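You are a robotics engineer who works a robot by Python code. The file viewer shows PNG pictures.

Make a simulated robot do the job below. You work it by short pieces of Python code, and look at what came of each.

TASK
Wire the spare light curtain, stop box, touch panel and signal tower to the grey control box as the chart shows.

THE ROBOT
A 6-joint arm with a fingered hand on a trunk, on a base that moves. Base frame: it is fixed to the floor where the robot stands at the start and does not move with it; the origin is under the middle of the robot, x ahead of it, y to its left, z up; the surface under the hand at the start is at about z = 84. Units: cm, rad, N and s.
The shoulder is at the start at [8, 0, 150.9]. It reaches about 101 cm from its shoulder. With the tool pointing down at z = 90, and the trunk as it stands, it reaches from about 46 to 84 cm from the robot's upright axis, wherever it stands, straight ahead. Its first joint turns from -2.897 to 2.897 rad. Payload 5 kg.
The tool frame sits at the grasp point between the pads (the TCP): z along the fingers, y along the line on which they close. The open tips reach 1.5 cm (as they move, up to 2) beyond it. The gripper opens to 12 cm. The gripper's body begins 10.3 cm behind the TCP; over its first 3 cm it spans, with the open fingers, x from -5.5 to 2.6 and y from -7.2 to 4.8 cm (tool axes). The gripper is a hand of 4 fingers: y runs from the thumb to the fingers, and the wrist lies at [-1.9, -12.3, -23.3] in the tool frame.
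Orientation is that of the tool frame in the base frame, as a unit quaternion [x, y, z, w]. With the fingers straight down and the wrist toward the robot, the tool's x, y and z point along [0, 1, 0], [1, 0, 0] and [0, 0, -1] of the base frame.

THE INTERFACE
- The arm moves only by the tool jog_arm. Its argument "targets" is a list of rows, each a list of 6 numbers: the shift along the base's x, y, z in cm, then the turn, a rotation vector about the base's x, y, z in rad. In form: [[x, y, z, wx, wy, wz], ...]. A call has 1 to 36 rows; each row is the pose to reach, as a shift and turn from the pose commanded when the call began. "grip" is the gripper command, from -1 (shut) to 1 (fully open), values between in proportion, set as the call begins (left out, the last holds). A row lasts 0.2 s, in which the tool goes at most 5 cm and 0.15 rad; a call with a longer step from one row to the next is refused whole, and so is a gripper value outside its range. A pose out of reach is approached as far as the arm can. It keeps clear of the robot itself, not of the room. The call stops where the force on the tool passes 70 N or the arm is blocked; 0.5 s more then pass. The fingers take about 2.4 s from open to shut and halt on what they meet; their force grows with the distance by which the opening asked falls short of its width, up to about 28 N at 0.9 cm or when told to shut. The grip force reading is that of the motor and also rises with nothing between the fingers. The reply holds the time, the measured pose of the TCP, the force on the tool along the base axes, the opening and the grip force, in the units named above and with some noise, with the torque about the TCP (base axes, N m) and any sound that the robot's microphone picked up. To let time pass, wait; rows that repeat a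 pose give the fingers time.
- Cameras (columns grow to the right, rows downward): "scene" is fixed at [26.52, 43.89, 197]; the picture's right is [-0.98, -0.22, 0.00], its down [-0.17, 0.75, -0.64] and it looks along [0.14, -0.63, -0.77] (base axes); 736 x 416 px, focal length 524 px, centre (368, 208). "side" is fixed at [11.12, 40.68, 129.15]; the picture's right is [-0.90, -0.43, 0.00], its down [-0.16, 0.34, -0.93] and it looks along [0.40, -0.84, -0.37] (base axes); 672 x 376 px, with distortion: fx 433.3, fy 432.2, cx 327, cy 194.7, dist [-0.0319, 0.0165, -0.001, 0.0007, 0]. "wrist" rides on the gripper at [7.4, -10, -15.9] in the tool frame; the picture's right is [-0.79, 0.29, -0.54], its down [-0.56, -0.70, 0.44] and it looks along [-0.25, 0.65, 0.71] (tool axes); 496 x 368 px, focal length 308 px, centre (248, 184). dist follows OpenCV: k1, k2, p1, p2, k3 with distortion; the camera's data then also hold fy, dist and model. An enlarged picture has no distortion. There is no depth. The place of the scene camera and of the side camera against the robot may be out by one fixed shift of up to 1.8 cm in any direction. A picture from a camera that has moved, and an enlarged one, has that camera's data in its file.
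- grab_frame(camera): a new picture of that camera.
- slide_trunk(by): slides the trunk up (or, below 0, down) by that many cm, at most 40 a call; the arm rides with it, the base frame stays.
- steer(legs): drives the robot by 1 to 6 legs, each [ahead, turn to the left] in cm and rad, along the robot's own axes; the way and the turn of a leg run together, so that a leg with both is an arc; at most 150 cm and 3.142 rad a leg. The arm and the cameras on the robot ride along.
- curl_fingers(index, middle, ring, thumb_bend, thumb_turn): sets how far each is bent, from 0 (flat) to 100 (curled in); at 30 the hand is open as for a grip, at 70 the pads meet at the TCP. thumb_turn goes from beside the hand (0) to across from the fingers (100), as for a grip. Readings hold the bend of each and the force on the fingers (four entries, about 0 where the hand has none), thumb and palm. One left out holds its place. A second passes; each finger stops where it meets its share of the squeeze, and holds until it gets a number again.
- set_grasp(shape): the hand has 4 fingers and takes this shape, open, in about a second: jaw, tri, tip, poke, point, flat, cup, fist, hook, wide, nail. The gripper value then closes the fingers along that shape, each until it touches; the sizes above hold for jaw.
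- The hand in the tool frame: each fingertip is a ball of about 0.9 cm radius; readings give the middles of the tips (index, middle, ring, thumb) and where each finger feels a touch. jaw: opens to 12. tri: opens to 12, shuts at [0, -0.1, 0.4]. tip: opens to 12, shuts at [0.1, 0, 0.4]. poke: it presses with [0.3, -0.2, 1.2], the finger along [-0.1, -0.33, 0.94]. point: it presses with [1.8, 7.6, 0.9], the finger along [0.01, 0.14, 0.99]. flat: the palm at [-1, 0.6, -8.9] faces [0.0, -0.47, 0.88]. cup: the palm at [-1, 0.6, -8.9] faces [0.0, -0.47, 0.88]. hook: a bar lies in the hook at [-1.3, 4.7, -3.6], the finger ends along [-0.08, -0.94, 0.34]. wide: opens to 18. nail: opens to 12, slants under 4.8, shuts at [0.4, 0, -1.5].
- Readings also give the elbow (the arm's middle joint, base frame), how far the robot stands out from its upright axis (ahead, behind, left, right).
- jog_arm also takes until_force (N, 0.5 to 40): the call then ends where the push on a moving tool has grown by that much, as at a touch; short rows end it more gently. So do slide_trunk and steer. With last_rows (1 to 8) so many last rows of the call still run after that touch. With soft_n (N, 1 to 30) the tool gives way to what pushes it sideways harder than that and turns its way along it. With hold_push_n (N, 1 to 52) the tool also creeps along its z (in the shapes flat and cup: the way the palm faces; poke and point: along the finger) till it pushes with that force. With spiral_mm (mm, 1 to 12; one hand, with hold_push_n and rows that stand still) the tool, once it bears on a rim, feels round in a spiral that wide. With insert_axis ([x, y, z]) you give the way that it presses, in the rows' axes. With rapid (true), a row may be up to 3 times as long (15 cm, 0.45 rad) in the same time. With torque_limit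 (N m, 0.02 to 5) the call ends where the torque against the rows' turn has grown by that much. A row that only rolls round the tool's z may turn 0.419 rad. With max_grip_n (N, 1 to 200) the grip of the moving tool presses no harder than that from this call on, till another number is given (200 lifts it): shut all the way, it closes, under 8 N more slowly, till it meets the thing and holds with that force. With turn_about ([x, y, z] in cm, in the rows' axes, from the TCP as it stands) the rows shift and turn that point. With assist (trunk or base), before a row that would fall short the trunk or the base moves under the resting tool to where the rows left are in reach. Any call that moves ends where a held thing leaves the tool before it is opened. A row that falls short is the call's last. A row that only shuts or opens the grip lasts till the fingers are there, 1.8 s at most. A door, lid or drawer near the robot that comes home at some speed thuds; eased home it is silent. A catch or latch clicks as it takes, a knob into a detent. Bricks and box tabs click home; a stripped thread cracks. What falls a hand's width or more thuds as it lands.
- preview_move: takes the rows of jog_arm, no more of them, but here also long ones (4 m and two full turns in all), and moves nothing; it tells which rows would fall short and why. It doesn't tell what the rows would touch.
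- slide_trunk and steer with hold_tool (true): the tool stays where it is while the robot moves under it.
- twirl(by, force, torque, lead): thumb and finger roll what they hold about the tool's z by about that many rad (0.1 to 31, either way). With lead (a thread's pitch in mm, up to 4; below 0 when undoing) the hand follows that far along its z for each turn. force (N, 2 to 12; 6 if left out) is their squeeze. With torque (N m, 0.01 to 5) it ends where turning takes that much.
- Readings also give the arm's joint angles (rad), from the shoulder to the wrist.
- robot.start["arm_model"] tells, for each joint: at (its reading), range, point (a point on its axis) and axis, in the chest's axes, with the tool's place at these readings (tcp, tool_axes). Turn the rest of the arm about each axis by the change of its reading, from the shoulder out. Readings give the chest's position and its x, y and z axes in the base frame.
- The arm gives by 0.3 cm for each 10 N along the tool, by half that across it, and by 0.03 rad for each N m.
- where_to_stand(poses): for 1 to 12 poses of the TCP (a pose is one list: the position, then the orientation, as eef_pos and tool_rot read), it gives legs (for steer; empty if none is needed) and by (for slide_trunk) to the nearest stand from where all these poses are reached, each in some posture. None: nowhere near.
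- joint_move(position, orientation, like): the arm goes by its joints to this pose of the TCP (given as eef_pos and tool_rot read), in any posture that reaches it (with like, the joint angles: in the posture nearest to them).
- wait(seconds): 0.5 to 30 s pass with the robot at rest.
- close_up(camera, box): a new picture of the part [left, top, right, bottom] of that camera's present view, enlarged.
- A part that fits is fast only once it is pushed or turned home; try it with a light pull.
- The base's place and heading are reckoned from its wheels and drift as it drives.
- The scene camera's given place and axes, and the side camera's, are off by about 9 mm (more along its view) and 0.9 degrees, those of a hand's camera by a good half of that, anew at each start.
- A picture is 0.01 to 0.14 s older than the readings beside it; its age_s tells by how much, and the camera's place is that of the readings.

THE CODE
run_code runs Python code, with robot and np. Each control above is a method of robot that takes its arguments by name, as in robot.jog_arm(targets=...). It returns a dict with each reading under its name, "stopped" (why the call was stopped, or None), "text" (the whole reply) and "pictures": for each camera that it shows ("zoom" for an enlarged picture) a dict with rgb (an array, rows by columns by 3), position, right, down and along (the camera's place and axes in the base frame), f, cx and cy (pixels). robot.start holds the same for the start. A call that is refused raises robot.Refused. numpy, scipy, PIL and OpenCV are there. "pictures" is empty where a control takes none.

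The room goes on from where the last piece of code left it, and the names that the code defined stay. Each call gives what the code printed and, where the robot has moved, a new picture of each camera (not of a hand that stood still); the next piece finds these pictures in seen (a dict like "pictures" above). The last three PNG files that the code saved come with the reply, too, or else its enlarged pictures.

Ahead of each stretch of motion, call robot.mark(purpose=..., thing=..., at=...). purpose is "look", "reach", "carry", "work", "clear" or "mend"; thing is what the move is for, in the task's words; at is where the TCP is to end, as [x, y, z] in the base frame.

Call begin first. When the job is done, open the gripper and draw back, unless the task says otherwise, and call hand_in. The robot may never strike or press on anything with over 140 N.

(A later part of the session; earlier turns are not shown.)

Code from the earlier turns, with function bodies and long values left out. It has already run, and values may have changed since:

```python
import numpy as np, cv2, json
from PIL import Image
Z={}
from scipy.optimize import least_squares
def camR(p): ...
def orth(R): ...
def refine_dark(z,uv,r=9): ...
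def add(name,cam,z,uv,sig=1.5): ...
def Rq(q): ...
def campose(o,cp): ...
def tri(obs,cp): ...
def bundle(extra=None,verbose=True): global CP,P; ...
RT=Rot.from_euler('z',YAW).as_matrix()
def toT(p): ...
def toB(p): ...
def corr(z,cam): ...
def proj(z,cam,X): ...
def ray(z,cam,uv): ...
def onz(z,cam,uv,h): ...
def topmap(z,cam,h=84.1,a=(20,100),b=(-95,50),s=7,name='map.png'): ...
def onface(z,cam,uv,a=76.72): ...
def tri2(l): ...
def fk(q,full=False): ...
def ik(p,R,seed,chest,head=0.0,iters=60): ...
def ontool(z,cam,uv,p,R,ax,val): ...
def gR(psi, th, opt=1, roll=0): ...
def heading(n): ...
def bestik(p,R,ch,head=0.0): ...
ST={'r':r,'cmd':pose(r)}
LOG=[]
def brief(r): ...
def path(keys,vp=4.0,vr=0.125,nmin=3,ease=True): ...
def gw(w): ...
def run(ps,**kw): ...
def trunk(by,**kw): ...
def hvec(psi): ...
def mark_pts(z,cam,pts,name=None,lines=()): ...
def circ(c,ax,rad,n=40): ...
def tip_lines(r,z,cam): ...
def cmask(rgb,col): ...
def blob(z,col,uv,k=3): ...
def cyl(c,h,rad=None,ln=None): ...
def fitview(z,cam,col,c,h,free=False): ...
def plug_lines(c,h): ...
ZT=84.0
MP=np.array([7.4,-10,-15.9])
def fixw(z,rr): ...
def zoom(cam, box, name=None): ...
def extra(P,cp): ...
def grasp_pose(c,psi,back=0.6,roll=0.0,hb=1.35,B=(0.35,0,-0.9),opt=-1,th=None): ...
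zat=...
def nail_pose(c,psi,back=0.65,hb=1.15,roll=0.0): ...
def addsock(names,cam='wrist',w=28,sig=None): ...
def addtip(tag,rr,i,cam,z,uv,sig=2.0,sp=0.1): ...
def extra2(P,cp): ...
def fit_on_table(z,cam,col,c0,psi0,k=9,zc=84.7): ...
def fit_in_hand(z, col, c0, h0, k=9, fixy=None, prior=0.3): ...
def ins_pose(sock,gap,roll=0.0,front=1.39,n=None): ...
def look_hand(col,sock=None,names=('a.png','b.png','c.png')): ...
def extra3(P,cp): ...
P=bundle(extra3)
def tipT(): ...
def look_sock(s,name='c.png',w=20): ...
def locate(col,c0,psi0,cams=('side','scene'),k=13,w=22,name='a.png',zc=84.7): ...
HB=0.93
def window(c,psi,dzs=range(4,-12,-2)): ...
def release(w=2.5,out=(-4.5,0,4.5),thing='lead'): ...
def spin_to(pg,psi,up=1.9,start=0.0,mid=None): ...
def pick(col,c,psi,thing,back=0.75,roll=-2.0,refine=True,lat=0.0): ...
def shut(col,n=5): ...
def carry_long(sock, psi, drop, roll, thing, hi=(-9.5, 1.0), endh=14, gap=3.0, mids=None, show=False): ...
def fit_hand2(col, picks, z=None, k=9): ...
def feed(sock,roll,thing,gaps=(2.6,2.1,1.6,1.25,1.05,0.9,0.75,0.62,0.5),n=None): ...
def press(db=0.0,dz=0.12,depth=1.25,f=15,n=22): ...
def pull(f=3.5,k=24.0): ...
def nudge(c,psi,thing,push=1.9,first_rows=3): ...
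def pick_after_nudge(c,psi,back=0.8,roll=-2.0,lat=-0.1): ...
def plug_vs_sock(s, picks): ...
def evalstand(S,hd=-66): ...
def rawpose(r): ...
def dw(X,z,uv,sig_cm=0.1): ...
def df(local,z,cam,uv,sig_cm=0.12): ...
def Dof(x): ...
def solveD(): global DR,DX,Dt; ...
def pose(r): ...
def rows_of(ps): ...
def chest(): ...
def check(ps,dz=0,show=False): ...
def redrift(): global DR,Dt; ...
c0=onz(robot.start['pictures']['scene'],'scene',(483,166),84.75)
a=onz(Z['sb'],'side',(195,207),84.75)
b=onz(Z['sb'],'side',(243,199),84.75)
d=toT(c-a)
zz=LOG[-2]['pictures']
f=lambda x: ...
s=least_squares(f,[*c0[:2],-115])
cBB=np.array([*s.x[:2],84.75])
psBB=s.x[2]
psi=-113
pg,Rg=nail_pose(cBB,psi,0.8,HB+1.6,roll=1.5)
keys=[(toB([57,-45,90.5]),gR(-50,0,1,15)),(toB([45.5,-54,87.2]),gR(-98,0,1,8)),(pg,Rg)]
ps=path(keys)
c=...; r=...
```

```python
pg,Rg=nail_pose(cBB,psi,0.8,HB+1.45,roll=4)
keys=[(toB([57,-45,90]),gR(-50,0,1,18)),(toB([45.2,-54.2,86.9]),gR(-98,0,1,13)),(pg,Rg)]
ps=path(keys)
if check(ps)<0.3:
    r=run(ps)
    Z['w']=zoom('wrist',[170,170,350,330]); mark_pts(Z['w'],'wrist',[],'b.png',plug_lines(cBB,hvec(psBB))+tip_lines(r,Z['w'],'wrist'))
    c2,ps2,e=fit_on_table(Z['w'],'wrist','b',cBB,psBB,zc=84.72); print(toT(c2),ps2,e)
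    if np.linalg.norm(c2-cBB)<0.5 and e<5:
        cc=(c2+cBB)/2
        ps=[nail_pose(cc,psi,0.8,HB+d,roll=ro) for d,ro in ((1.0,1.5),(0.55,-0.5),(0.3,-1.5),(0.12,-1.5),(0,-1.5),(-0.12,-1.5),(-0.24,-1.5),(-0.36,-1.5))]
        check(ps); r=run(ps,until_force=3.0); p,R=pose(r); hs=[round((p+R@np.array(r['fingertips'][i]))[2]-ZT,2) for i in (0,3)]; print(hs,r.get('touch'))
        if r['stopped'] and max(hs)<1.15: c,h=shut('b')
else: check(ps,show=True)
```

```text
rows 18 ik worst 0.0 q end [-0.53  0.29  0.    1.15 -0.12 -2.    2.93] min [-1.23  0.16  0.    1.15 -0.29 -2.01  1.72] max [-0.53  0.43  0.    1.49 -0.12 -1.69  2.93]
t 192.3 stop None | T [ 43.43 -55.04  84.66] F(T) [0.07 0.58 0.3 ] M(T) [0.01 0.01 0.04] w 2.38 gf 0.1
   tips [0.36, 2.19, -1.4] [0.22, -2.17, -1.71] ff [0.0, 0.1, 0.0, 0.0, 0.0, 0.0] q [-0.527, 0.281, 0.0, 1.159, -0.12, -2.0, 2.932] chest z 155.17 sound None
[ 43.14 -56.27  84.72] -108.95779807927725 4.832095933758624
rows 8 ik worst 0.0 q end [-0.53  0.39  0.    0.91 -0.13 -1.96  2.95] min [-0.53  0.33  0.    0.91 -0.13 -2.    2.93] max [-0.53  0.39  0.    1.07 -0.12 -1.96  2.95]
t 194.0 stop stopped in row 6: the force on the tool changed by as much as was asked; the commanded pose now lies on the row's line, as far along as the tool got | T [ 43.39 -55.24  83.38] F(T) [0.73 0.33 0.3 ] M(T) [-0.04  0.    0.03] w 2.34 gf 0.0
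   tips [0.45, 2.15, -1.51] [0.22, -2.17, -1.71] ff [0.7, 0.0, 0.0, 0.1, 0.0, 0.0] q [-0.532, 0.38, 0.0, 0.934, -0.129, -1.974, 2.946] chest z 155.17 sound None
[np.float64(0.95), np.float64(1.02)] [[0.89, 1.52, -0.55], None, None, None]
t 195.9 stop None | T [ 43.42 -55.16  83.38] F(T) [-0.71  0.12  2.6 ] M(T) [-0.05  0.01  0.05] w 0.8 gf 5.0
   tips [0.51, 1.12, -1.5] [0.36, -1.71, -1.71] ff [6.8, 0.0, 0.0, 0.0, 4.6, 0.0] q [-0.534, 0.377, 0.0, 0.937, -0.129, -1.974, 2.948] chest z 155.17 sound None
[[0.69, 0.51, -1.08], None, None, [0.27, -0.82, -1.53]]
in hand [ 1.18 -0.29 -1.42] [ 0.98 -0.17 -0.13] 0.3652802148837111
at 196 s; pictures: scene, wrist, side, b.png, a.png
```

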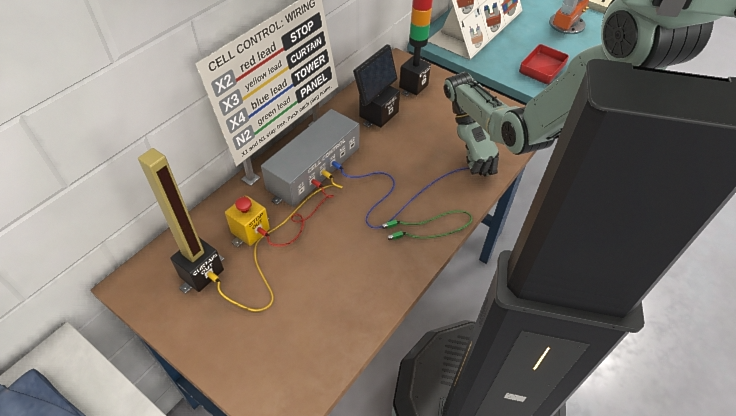

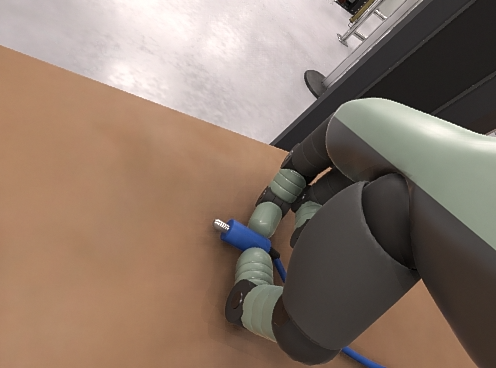

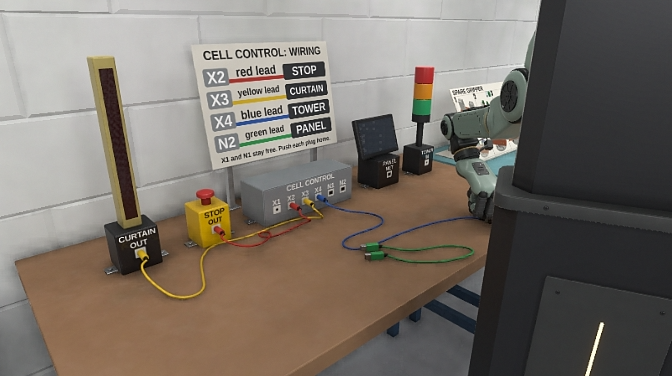

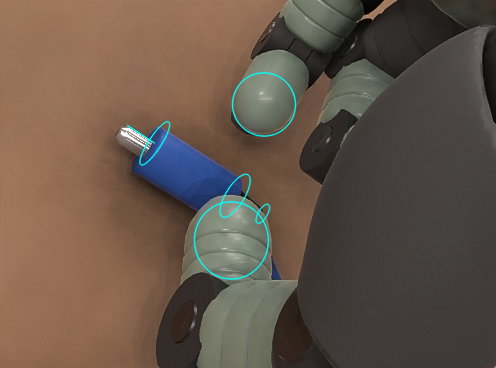

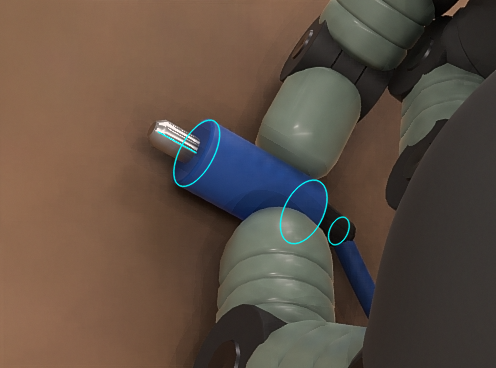

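```python
HP={'c':np.array([1.17,-0.28,-1.33]),'h':np.array([1.0,-0.08,-0.01])}; HP['h']/=np.linalg.norm(HP['h'])
ROLL=9; DROP=23
pi,Ri=ins_pose(P['TOW'],3.0,ROLL); p0,R0=ST['cmd']
keys=[(p0+[0,0,1.0],gR(psi,0,1,2)),(toB([47.5,-58,87.3]),gR(-97,0,1,10)),(toB([55,-65,95]),gR(-60,0,1,12)),(toB([62,-71,104]),gR(-25,0,1,11)),(toB([66,-74.5,pi[2]+DROP+1.2]),gR(-3,2,1,ROLL))]
ps=path(keys,vp=3.5); w=check(ps)
ch,hd=chest(); q,e=ik(*ins_pose(P['TOW'],-0.8,ROLL),[-0.6,0.8,0,0.7,-0.6,-1.4,1.2],ch-[0,0,DROP],hd,iters=200); print(q,e)
if w<0.3 and e<0.1:
    robot.mark(purpose='carry',thing='blue lead',at=pi.tolist())
    r=run(ps)
    if not r['stopped']:
        r=trunk(-DROP)
        if not r['stopped']:
            ps=path([(pi,Ri)],vp=1.5); check(ps); r=run(ps); print(r.get('touch'))
    look_hand('b',P['TOW'])
else: check(ps,show=True)
```

```text
rows 19 ik worst 0.03 q end [-0.5   0.68  0.    1.31 -0.39 -1.67  0.91] min [-0.56  0.29  0.    1.03 -0.46 -2.01  0.91] max [-0.5   0.68  0.    1.31 -0.12 -1.67  2.94]
[-0.58  1.    0.    0.64 -0.45 -1.43  1.11] 0.006849501565975669
t 200.2 stop None | T [ 65.98 -74.6  110.9 ] F(T) [-0.14 -0.17 -0.9 ] M(T) [ 0.03 -0.03  0.03] w 0.79 gf 4.9
   tips [0.51, 1.12, -1.5] [0.41, -1.62, -1.72] ff [3.9, 0.0, 0.0, 0.0, 3.8, 0.1] q [-0.497, 0.677, 0.0, 1.302, -0.391, -1.67, 0.906] chest z 155.16 sound None
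t 203.4 stop None | T [ 66.02 -74.56  87.9 ] F(T) [ 0.17  0.84 -0.3 ] M(T) [-0.   -0.02 -0.02] w 0.8 gf 5.1
   tips [0.51, 1.12, -1.5] [0.3, -1.69, -1.77] ff [3.8, 0.0, 0.0, 0.1, 3.7, 0.0] q [-0.499, 0.675, 0.0, 1.299, -0.391, -1.667, 0.911] chest z 132.34 sound None
rows 6 ik worst 0.01 q end [-0.55  0.85  0.    0.93 -0.44 -1.55  1.02] min [-0.55  0.69  0.    0.93 -0.44 -1.66  0.92] max [-0.5   0.85  0.    1.27 -0.4  -1.55  1.02]
t 205.0 stop None | T [ 71.16 -75.23  86.94] F(T) [-1.5  -0.56 -0.2 ] M(T) [-0.03 -0.    0.01] w 0.8 gf 5.1
   tips [0.51, 1.12, -1.5] [0.3, -1.69, -1.77] ff [3.6, 0.0, 0.0, 0.0, 3.8, 0.1] q [-0.55, 0.845, 0.0, 0.946, -0.435, -1.557, 1.018] chest z 132.33 sound None
[[0.53, 0.4, -1.32], None, None, [0.39, -0.9, -1.5]]
at 205 s; pictures: scene, wrist, side, a.png, b.png, c.png
```

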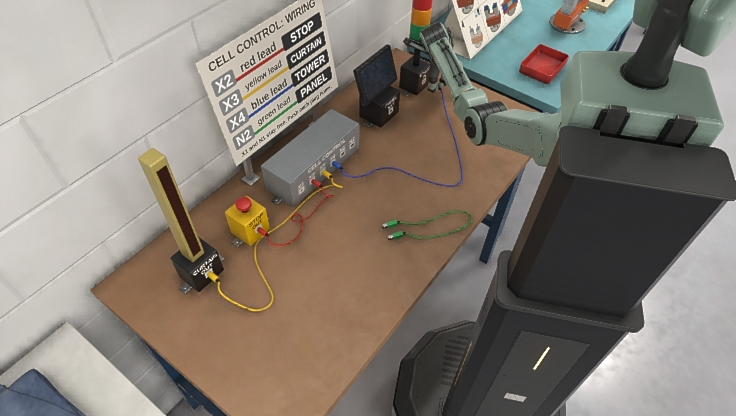

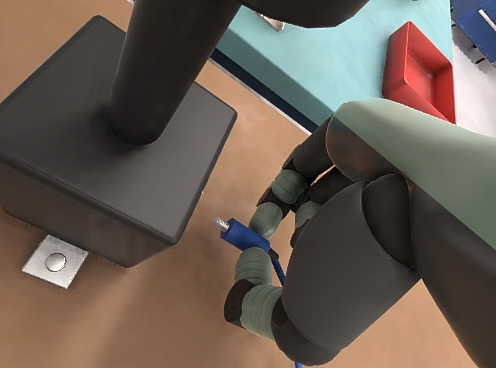

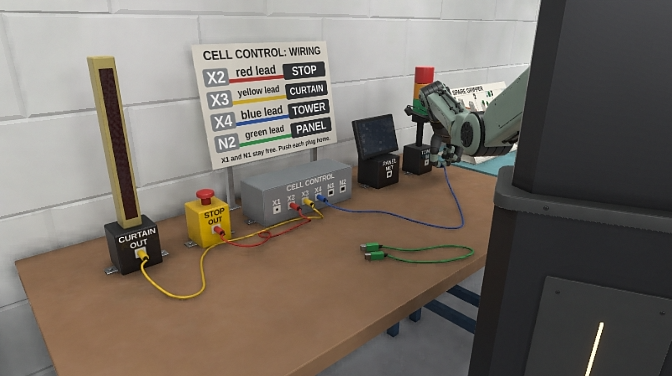

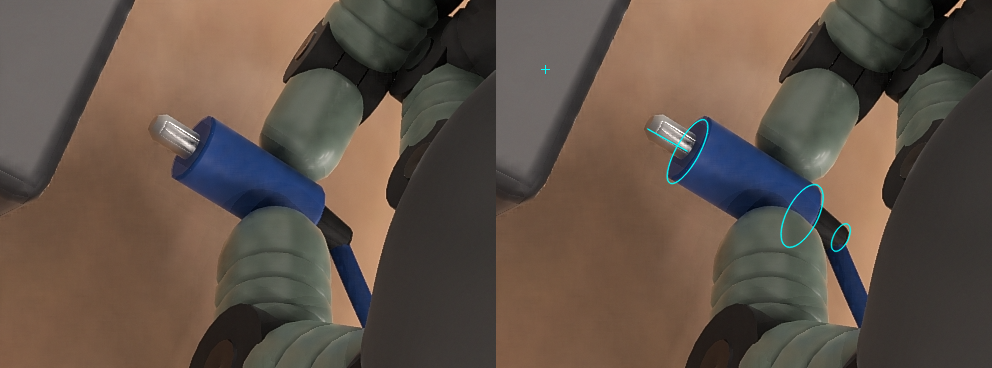

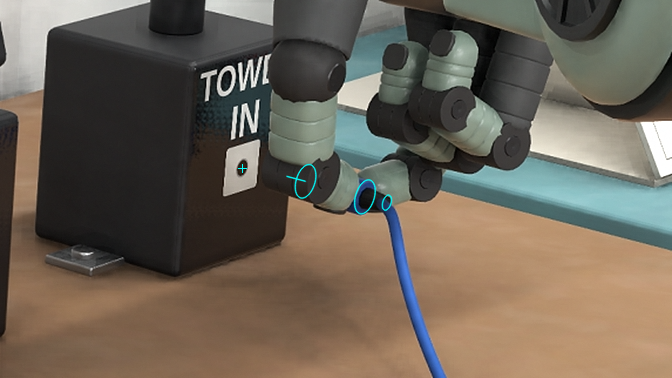

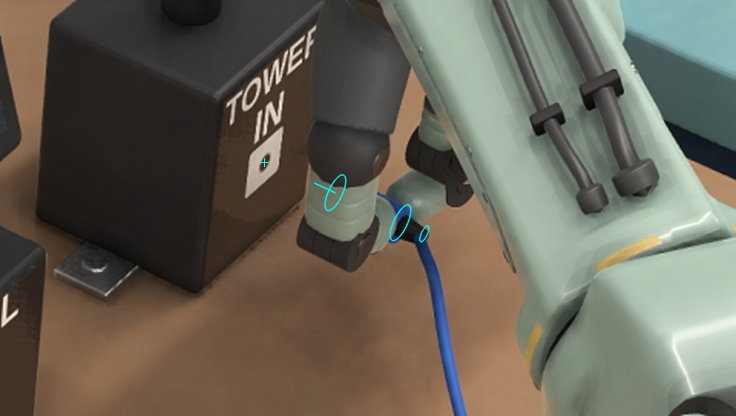

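```python
zw=zoom('wrist',[0,80,260,300]); 
Xs,e=tri2([(Z['s'],'side',(82,251)),(Z['c'],'scene',(96,262))]); print('screw',toT(Xs),e)
T_=toT(P['TOW']); L=[np.array([toB([T_[0]+0.1,T_[1]+s*3.5,z]) for s,z in ((1,84),(1,93.05),(-1,93.05),(-1,84))]),np.array([toB([T_[0],T_[1]+s*1.1,T_[2]+z]) for s,z in ((1,-1),(1,1),(-1,1),(-1,-1),(1,-1))]),circ(toB([80.35,T_[1],93.05]),np.array([0,0,1.]),1.1)]
im=mark_pts(zw,'wrist',[Xs,P['TOW']],None,L); Image.fromarray(im).resize((992,736),Image.LANCZOS).save('a.png')
z2=zoom('wrist',[170,150,250,230]); im=mark_pts(z2,'wrist',[P['TOW']],None,L); Image.fromarray(np.hstack([z2['rgb'],im])).save('b.png')
p,R=pose(ST['r']); zat('scene',p+R@MP,40,'c.png'); print('camera',toT(p+R@MP))
```

```text
screw [ 80.7  -70.36  84.72] [1.4, 1.5]
camera [ 79.45 -68.38 104.03]
at 205 s; pictures: a.png, b.png, c.png
```

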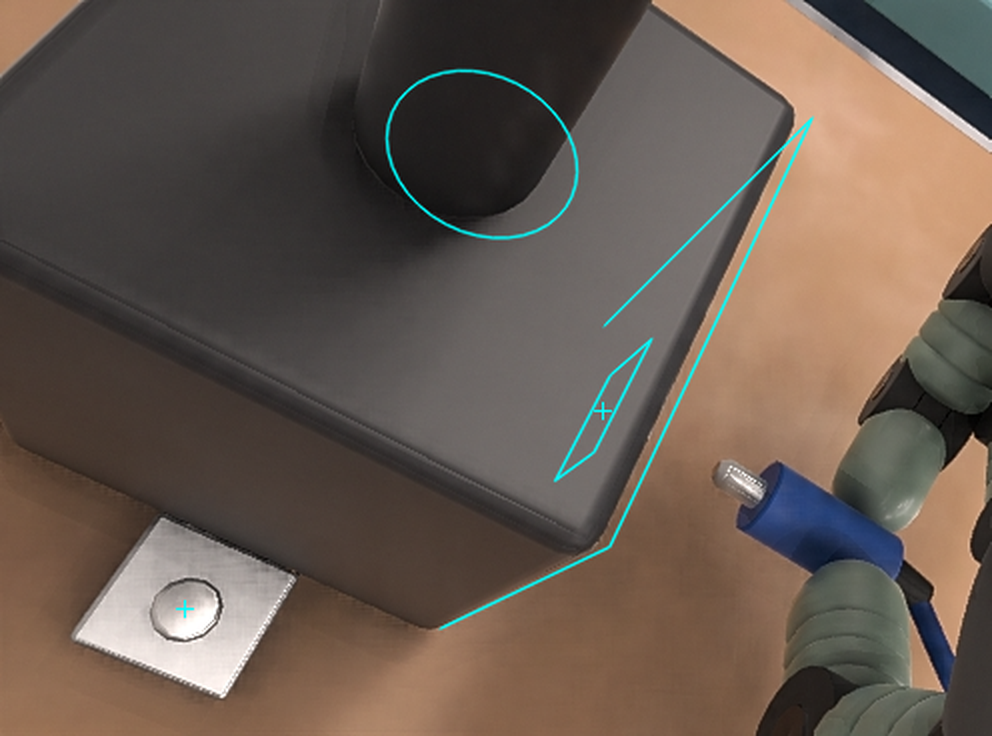

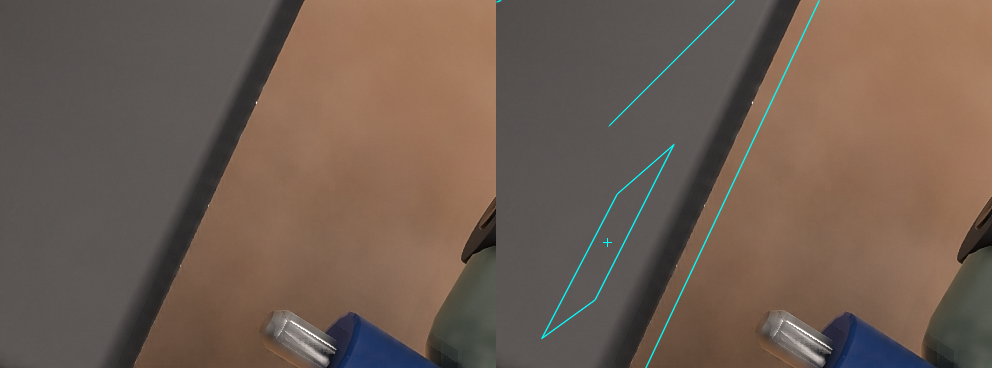

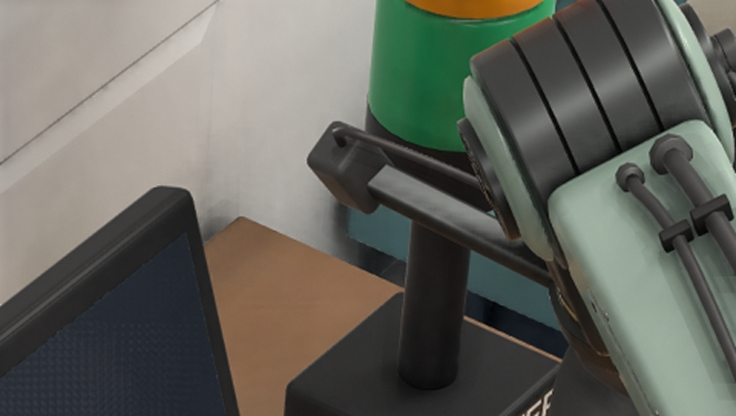

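```python
HP=fit_hand2('b',[(Z['s'],'side',-1.39,(363,199),2.0),(Z['c'],'scene',-1.39,(400,226),2.0),(Z['s'],'side',-2.3,(386,204),2.5),(Z['c'],'scene',-2.3,(422,236),2.5),(Z['w'],'wrist',2.36,(151,122),2)])
print('cmd',toT(ST['cmd'][0]),'meas',toT(pose(ST['r'])[0]),'tip-socket',tipT()-toT(P['TOW']))
ST['cmd']=((ST['cmd'][0]+pose(ST['r'])[0])/2,ST['cmd'][1])
P['TOWa']=P['TOW']+toB([0,0.03,0.05])
r=feed('TOWa',ROLL,'blue lead'); print('cmd',toT(ST['cmd'][0])); look_sock('TOW',w=16)
```

```text
in hand [ 1.17 -0.26 -1.28] [ 1.   -0.05 -0.03] cost 20.7
cmd [ 71.26 -75.29  86.77] meas [ 71.16 -75.23  86.94] tip-socket [-2.13 -0.02  0.16]
t 207.3 stop None | T [ 73.66 -75.33  86.81] F(T) [-3.97 -0.67  0.1 ] M(T) [ 0.03 -0.05  0.  ] w 0.8 gf 4.8
   tips [0.51, 1.12, -1.5] [0.3, -1.69, -1.77] ff [3.8, 0.0, 0.0, 0.1, 3.6, 0.1] q [-0.567, 0.939, 0.0, 0.754, -0.438, -1.473, 1.037] chest z 132.33 sound None
tip-socket [ 0.37 -0.03 -0.06] None
cmd [ 73.74 -75.29  86.89]
at 207 s; pictures: scene, wrist, side, c.png
```

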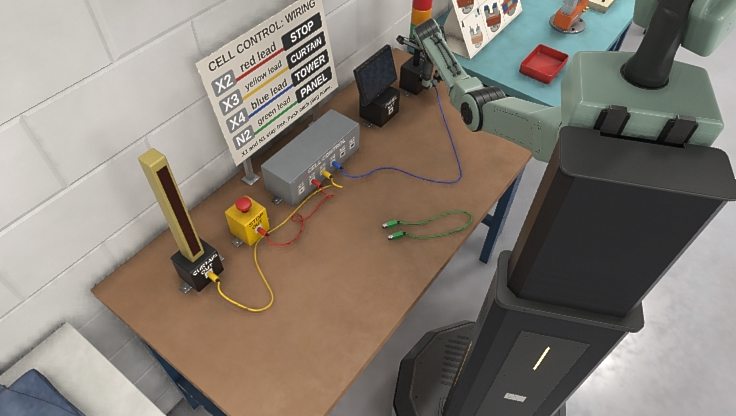

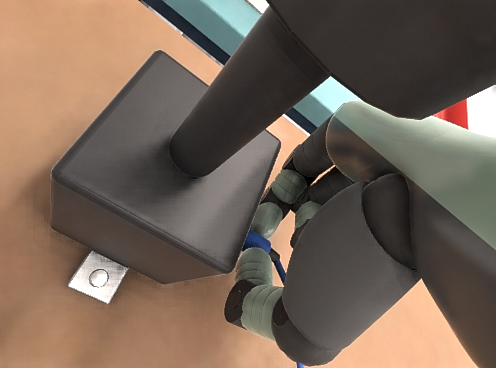

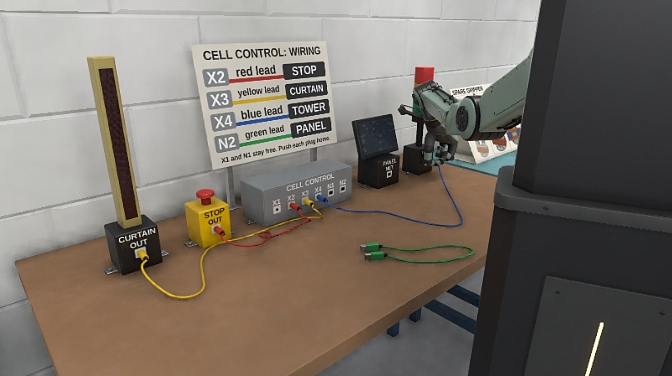

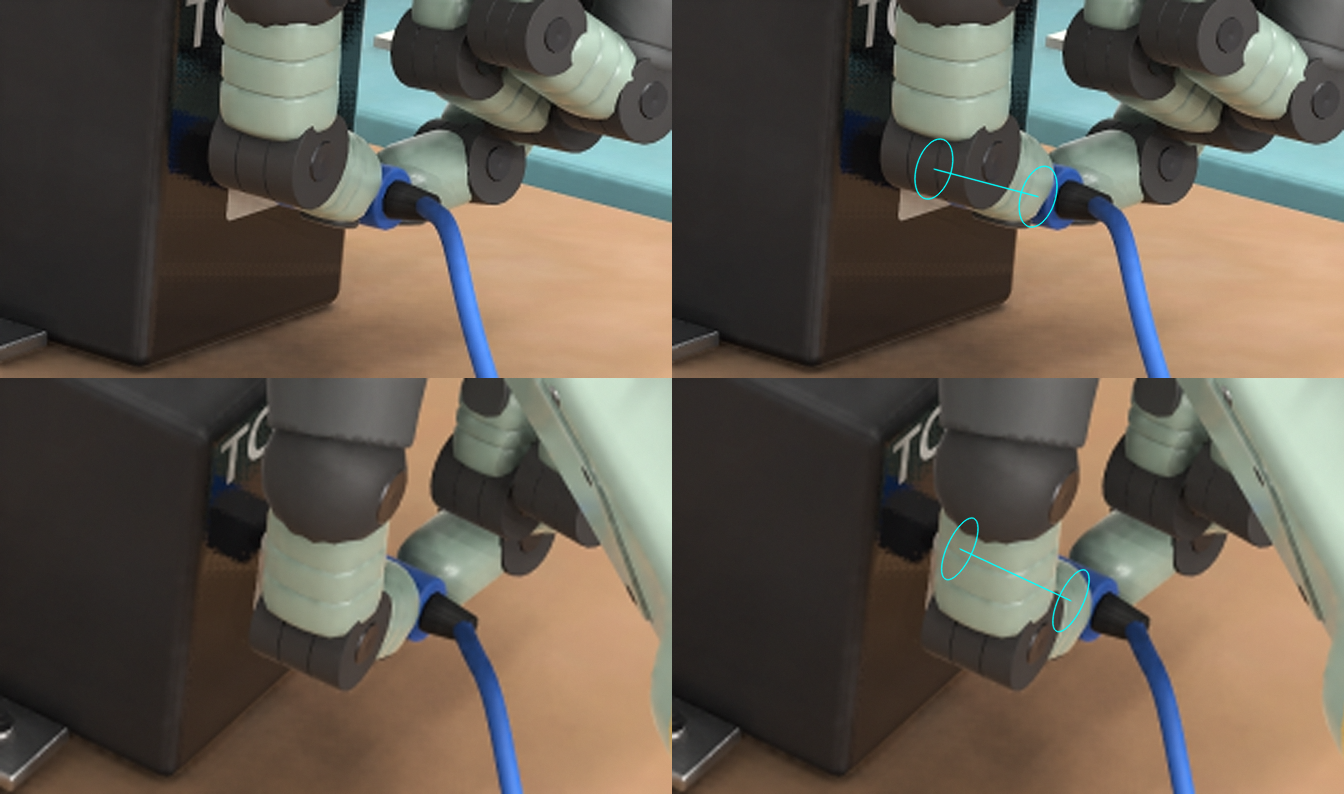

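```python
print(HB)
robot.mark(purpose='work',thing='blue lead',at=ins_pose(P['TOW'],0,ROLL)[0].tolist())
r=press(db=0,dz=0.05,depth=1.25)
print(tipT()-toT(P['TOW']))
```

```text
0.93
t 209.8 stop None | T [ 74.63 -75.51  86.82] F(T) [-11.44  -0.61  -0.1 ] M(T) [ 0.02 -0.2  -0.07] w 0.63 gf 22.3
   tips [0.59, 1.17, -1.48] [0.14, -1.55, -1.71] ff [19.4, 0.1, 0.1, 0.0, 17.6, 0.1] q [-0.574, 0.984, 0.0, 0.661, -0.442, -1.435, 1.066] chest z 132.3 sound None
heard snap [[0.56, 0.39, -1.33], None, None, [0.22, -0.8, -1.5]]
[ 1.34 -0.18  0.  ]
at 210 s; pictures: scene, wrist, side
```

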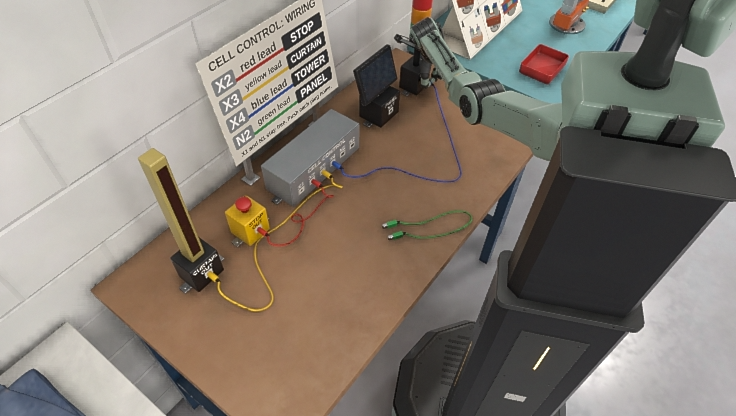

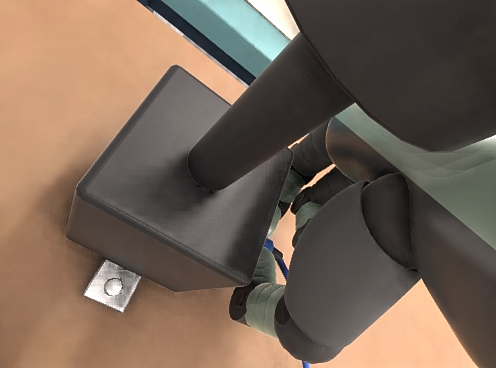

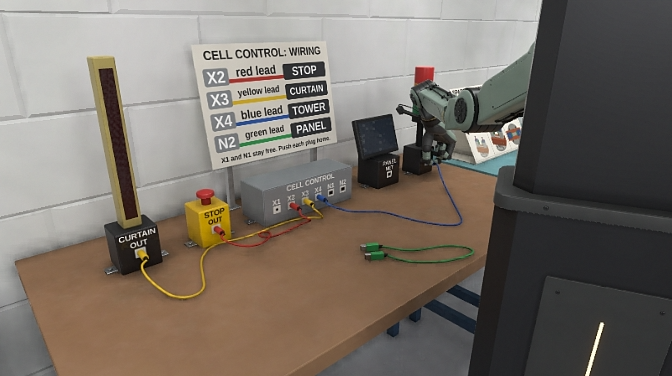

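```python
r=pull(f=5)
```

```text
t 211.3 stop None | T [ 74.39 -75.31  87.05] F(T) [ 1.11  1.7  -1.7 ] M(T) [-0.    0.03  0.02] w 0.6 gf 12.3
   tips [0.61, 1.02, -1.39] [0.52, -1.59, -1.57] ff [10.2, 0.0, 0.1, 0.0, 10.2, 0.0] q [-0.571, 0.963, 0.0, 0.714, -0.44, -1.459, 1.047] chest z 132.27 sound None
mean None None
at 211 s; pictures: scene, wrist, side
```

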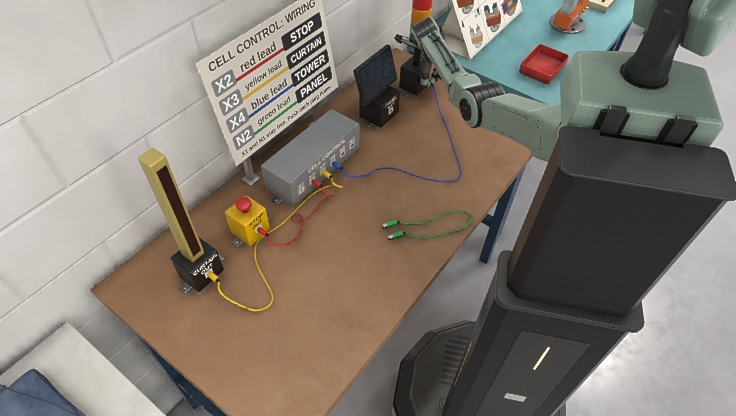

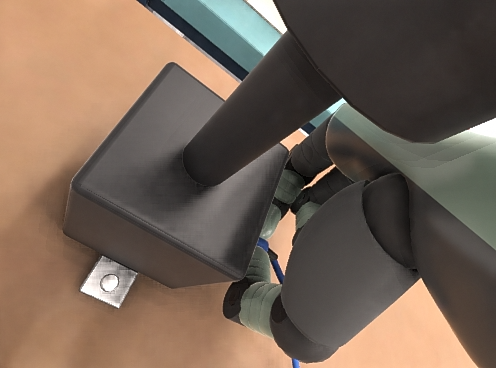

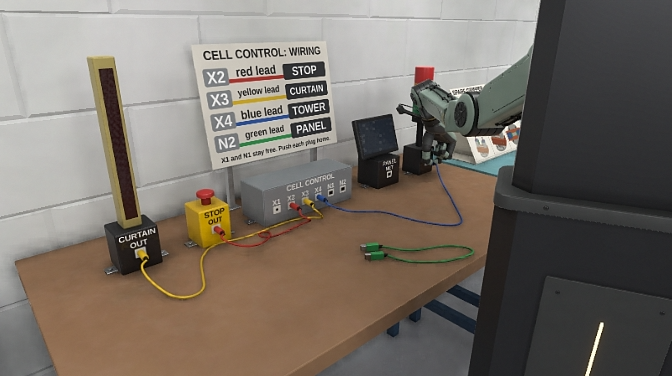

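```python
r=release(w=2.3,thing='blue lead',out=(-5.5,0,3.5))
look_sock('TOW',w=16)
c0=toB([50,-21,84.6])
Z['gs']=zat('side',c0,70,'a.png'); Z['gc']=zat('scene',c0,56,'b.png')
```

```text
t 214.2 stop None | T [ 68.8  -75.28  90.52] F(T) [ 0.09  1.03 -0.7 ] M(T) [ 0.01 -0.02  0.02] w 2.35 gf 0.1
   tips [0.4, 2.16, -1.45] [0.3, -2.24, -1.61] ff [0.0, 0.0, 0.1, 0.1, 0.0, 0.0] q [-0.527, 0.805, 0.0, 1.133, -0.429, -1.677, 0.901] chest z 132.29 sound None
at 214 s; pictures: scene, wrist, side, c.png, a.png, b.png
```

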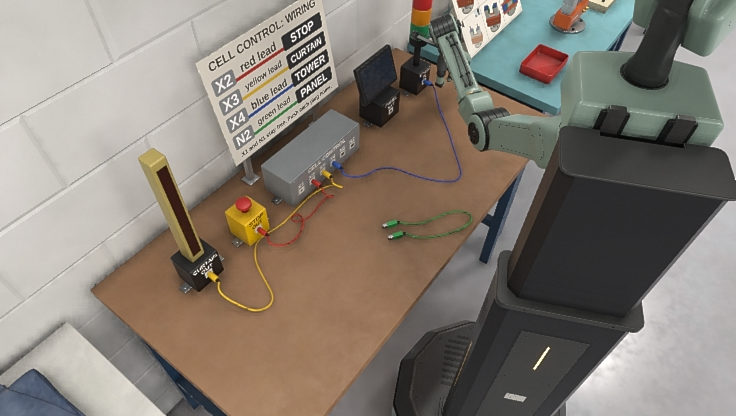

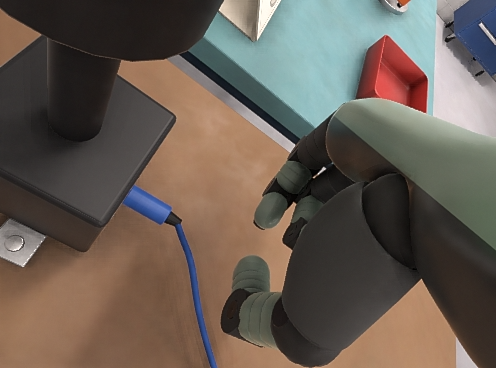

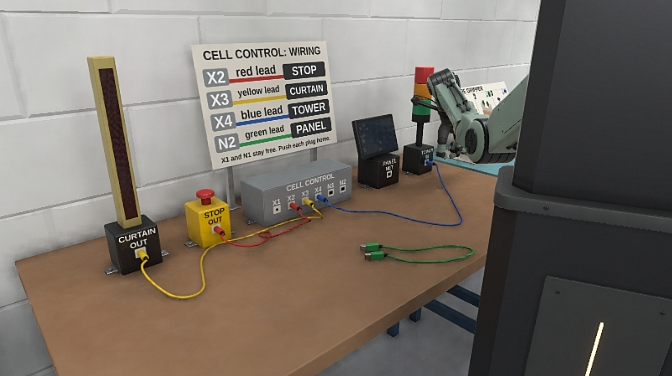

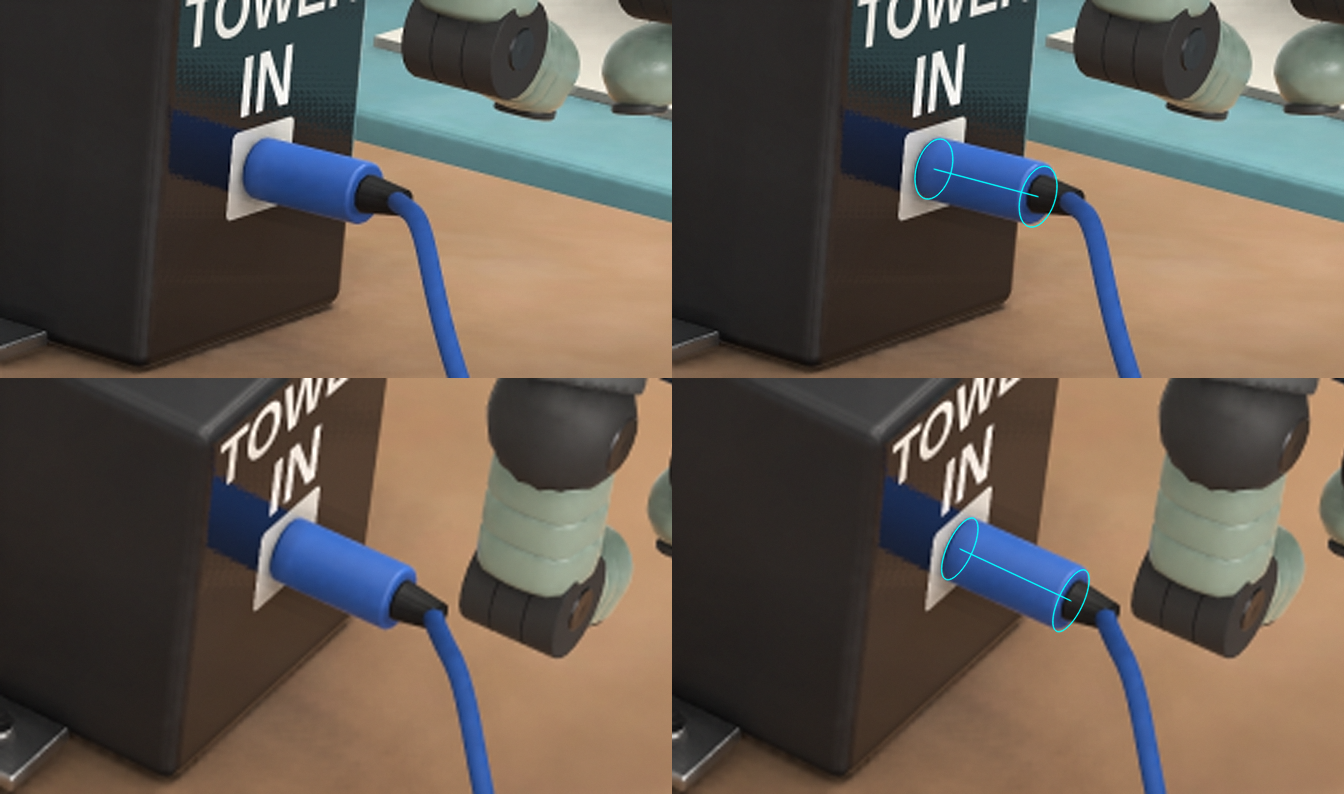

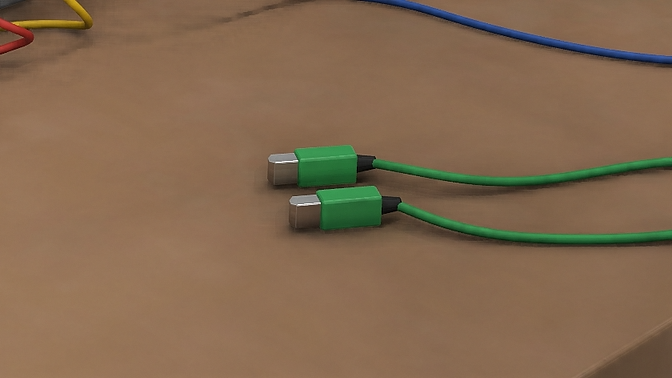

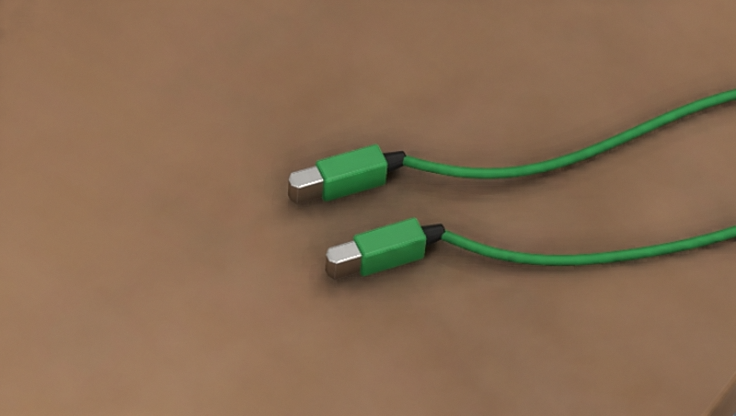

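```python
c0=toB([50.2,-20.6,84.7])
Z['gs']=zat('side',c0,24); Z['gc']=zat('scene',c0,20)
def up2(z,name,k=2): Image.fromarray(cv2.resize(z['rgb'],None,fx=k,fy=k,interpolation=cv2.INTER_CUBIC)).save(name)
up2(Z['gs'],'a.png'); up2(Z['gc'],'b.png')
ims=[]
for s in ('N2','PAN'):
    ims.append(np.vstack([zat('side',P[s],9)['rgb'],zat('scene',P[s],9)['rgb'][:,:672]]))
Image.fromarray(np.hstack(ims)).save('c.png')
```

```text
at 214 s; pictures: a.png, b.png, c.png
```

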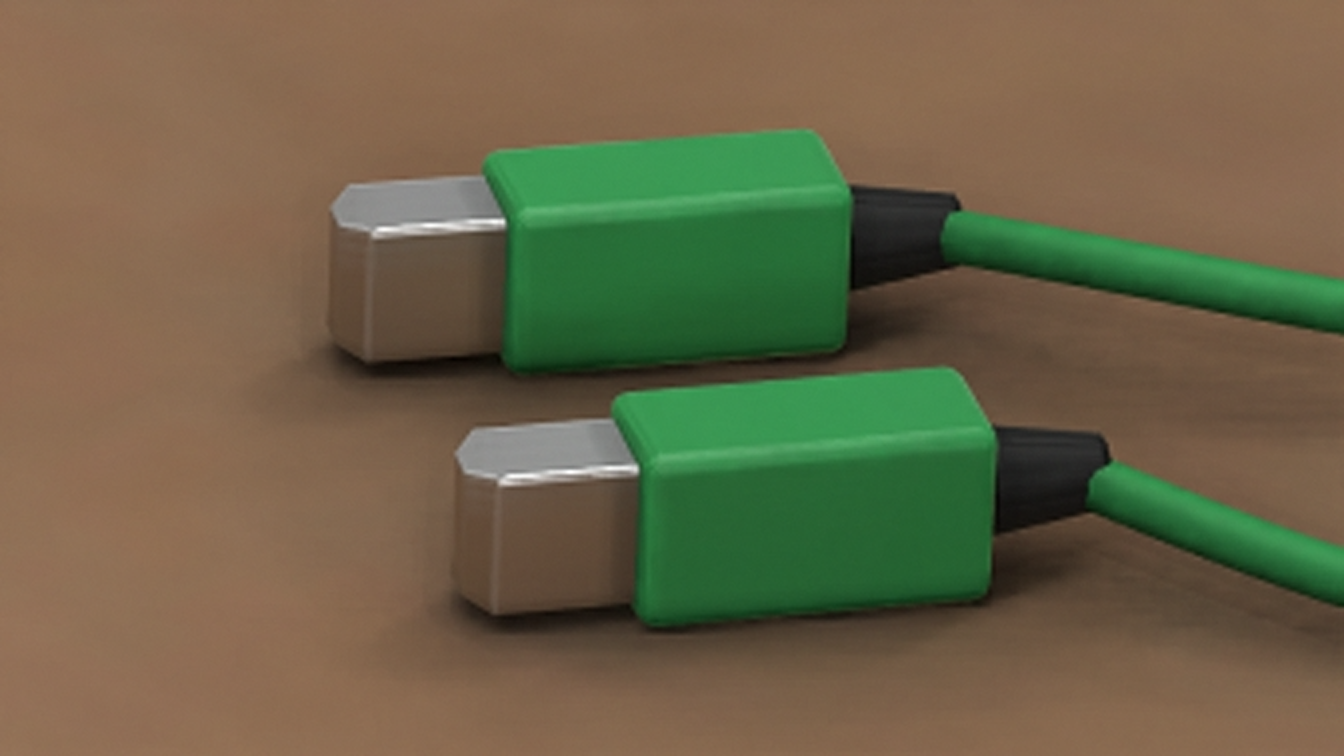

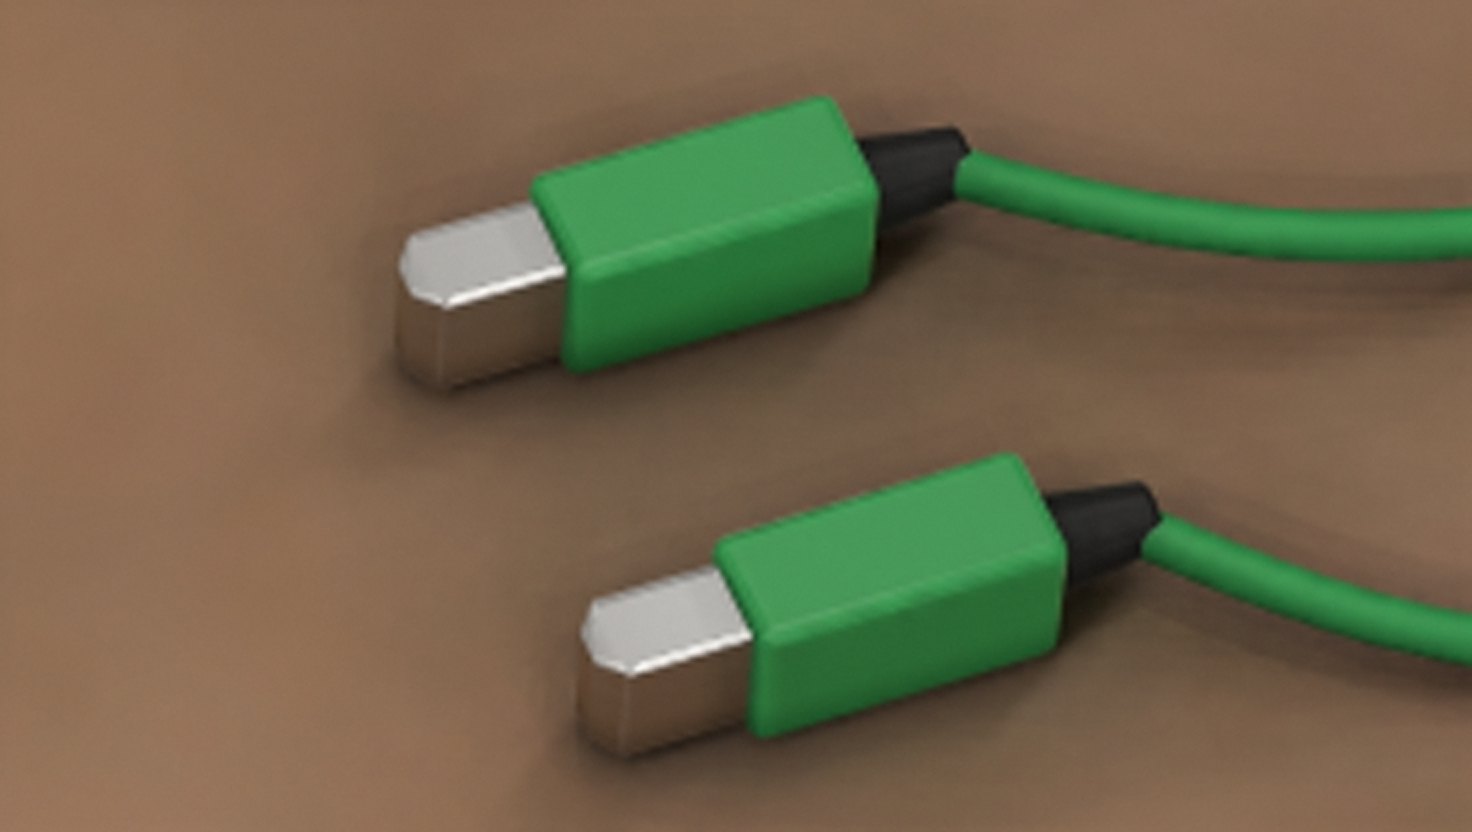

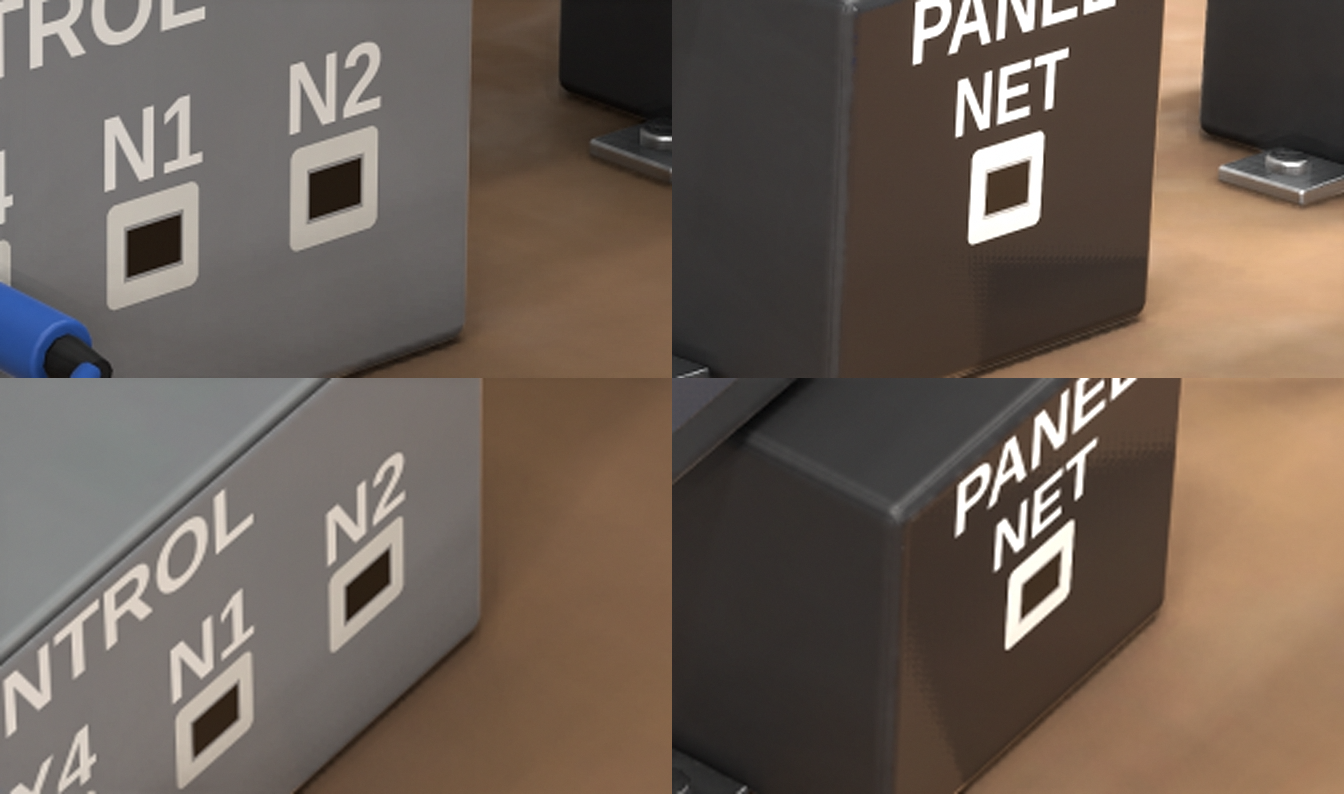

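```python
obs={'A':{'side':[(487,153),(812,129),(851,186),(522,212),(512,376),(848,350),(372,236),(368,363),(350,184),(331,222)],
          'scene':[(530,178),(826,94),(880,187),(580,272),(572,376),(870,290),(444,305),(440,390),(410,236),(402,283)]},
     'B':{'side':[(614,394),(954,366),(997,427),(652,462),(645,630),(992,598),(498,484),(495,614),(474,429),(457,468)],
          'scene':[(714,543),(1014,451),(1067,545),(766,641),(758,742),(1058,643),(630,673),(624,757),(593,600),(586,650)]}}
ZZ={'side':Z['gs'],'scene':Z['gc']}
def gm(d):
    L,W,H,bl,bw,bh,tl,tw=d
    return np.array([[L/2,-W/2,H/2],[-L/2,-W/2,H/2],[-L/2,W/2,H/2],[L/2,W/2,H/2],[L/2,W/2,-H/2],[-L/2,W/2,-H/2],[L/2+bl,bw/2,bh/2],[L/2+bl,bw/2,-bh/2],[L/2+bl,-bw/2,bh/2],[L/2+tl,tw/2,bh/2]])
def f(x):
    out=[]
    for i,k in enumerate('AB'):
        c=x[4*i:4*i+3]; psi=x[4*i+3]; h=hvec(psi); Rm=np.stack([h,np.cross([0,0,1],h),[0,0,1]],1)
        X=toB(c)+gm(x[8:16])@Rm.T
        for j,cam in enumerate(('side','scene')):
            out.append((proj(ZZ[cam],cam,X)*2+(x[16:18] if j else 0)-np.array(obs[k][cam])).ravel())
    return np.concatenate(out+[x[16:18]/10])
s=least_squares(f,[51.7,-22,84.75,57,48.2,-19.9,84.75,57,2.8,1.15,1.5,1.0,0.8,1.2,1.3,0.3,0,0]); print(s.x.round(2),np.abs(s.fun).mean())
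GX=s.x.copy()
# socket size
for sname in ('N2','PAN'):
    for cam in ('side','scene'):
        z=zat(cam,P[sname],6); g=cv2.cvtColor(z['rgb'],cv2.COLOR_RGB2GRAY)
        bb,zz=np.meshgrid(np.arange(1.5,-1.5,-0.01),np.arange(1.5,-1.5,-0.01))
        X=P[sname]+np.stack([0*bb.ravel(),bb.ravel(),zz.ravel()],1)@RT.T
        uv=(proj(z,cam,X)-0.5).astype(np.float32)
        Z['r'+sname+cam]=cv2.remap(z['rgb'],uv[:,0].reshape(bb.shape),uv[:,1].reshape(bb.shape),cv2.INTER_CUBIC)
im=np.hstack([Z['r'+s_+c_] for s_ in ('N2','PAN') for c_ in ('side','scene')]).copy()
for i in range(4): cv2.drawMarker(im,(150+300*i,150),(0,255,255),cv2.MARKER_CROSS,20,1)
Image.fromarray(im).save('a.png')
```

```text
[ 51.59 -21.99  84.75  57.79  48.17 -19.88  84.75  58.62   2.72   1.08   1.44   1.15   0.8    1.15   1.4    0.12   1.43   5.57] 1.5167667545586083
at 214 s; pictures: a.png
```

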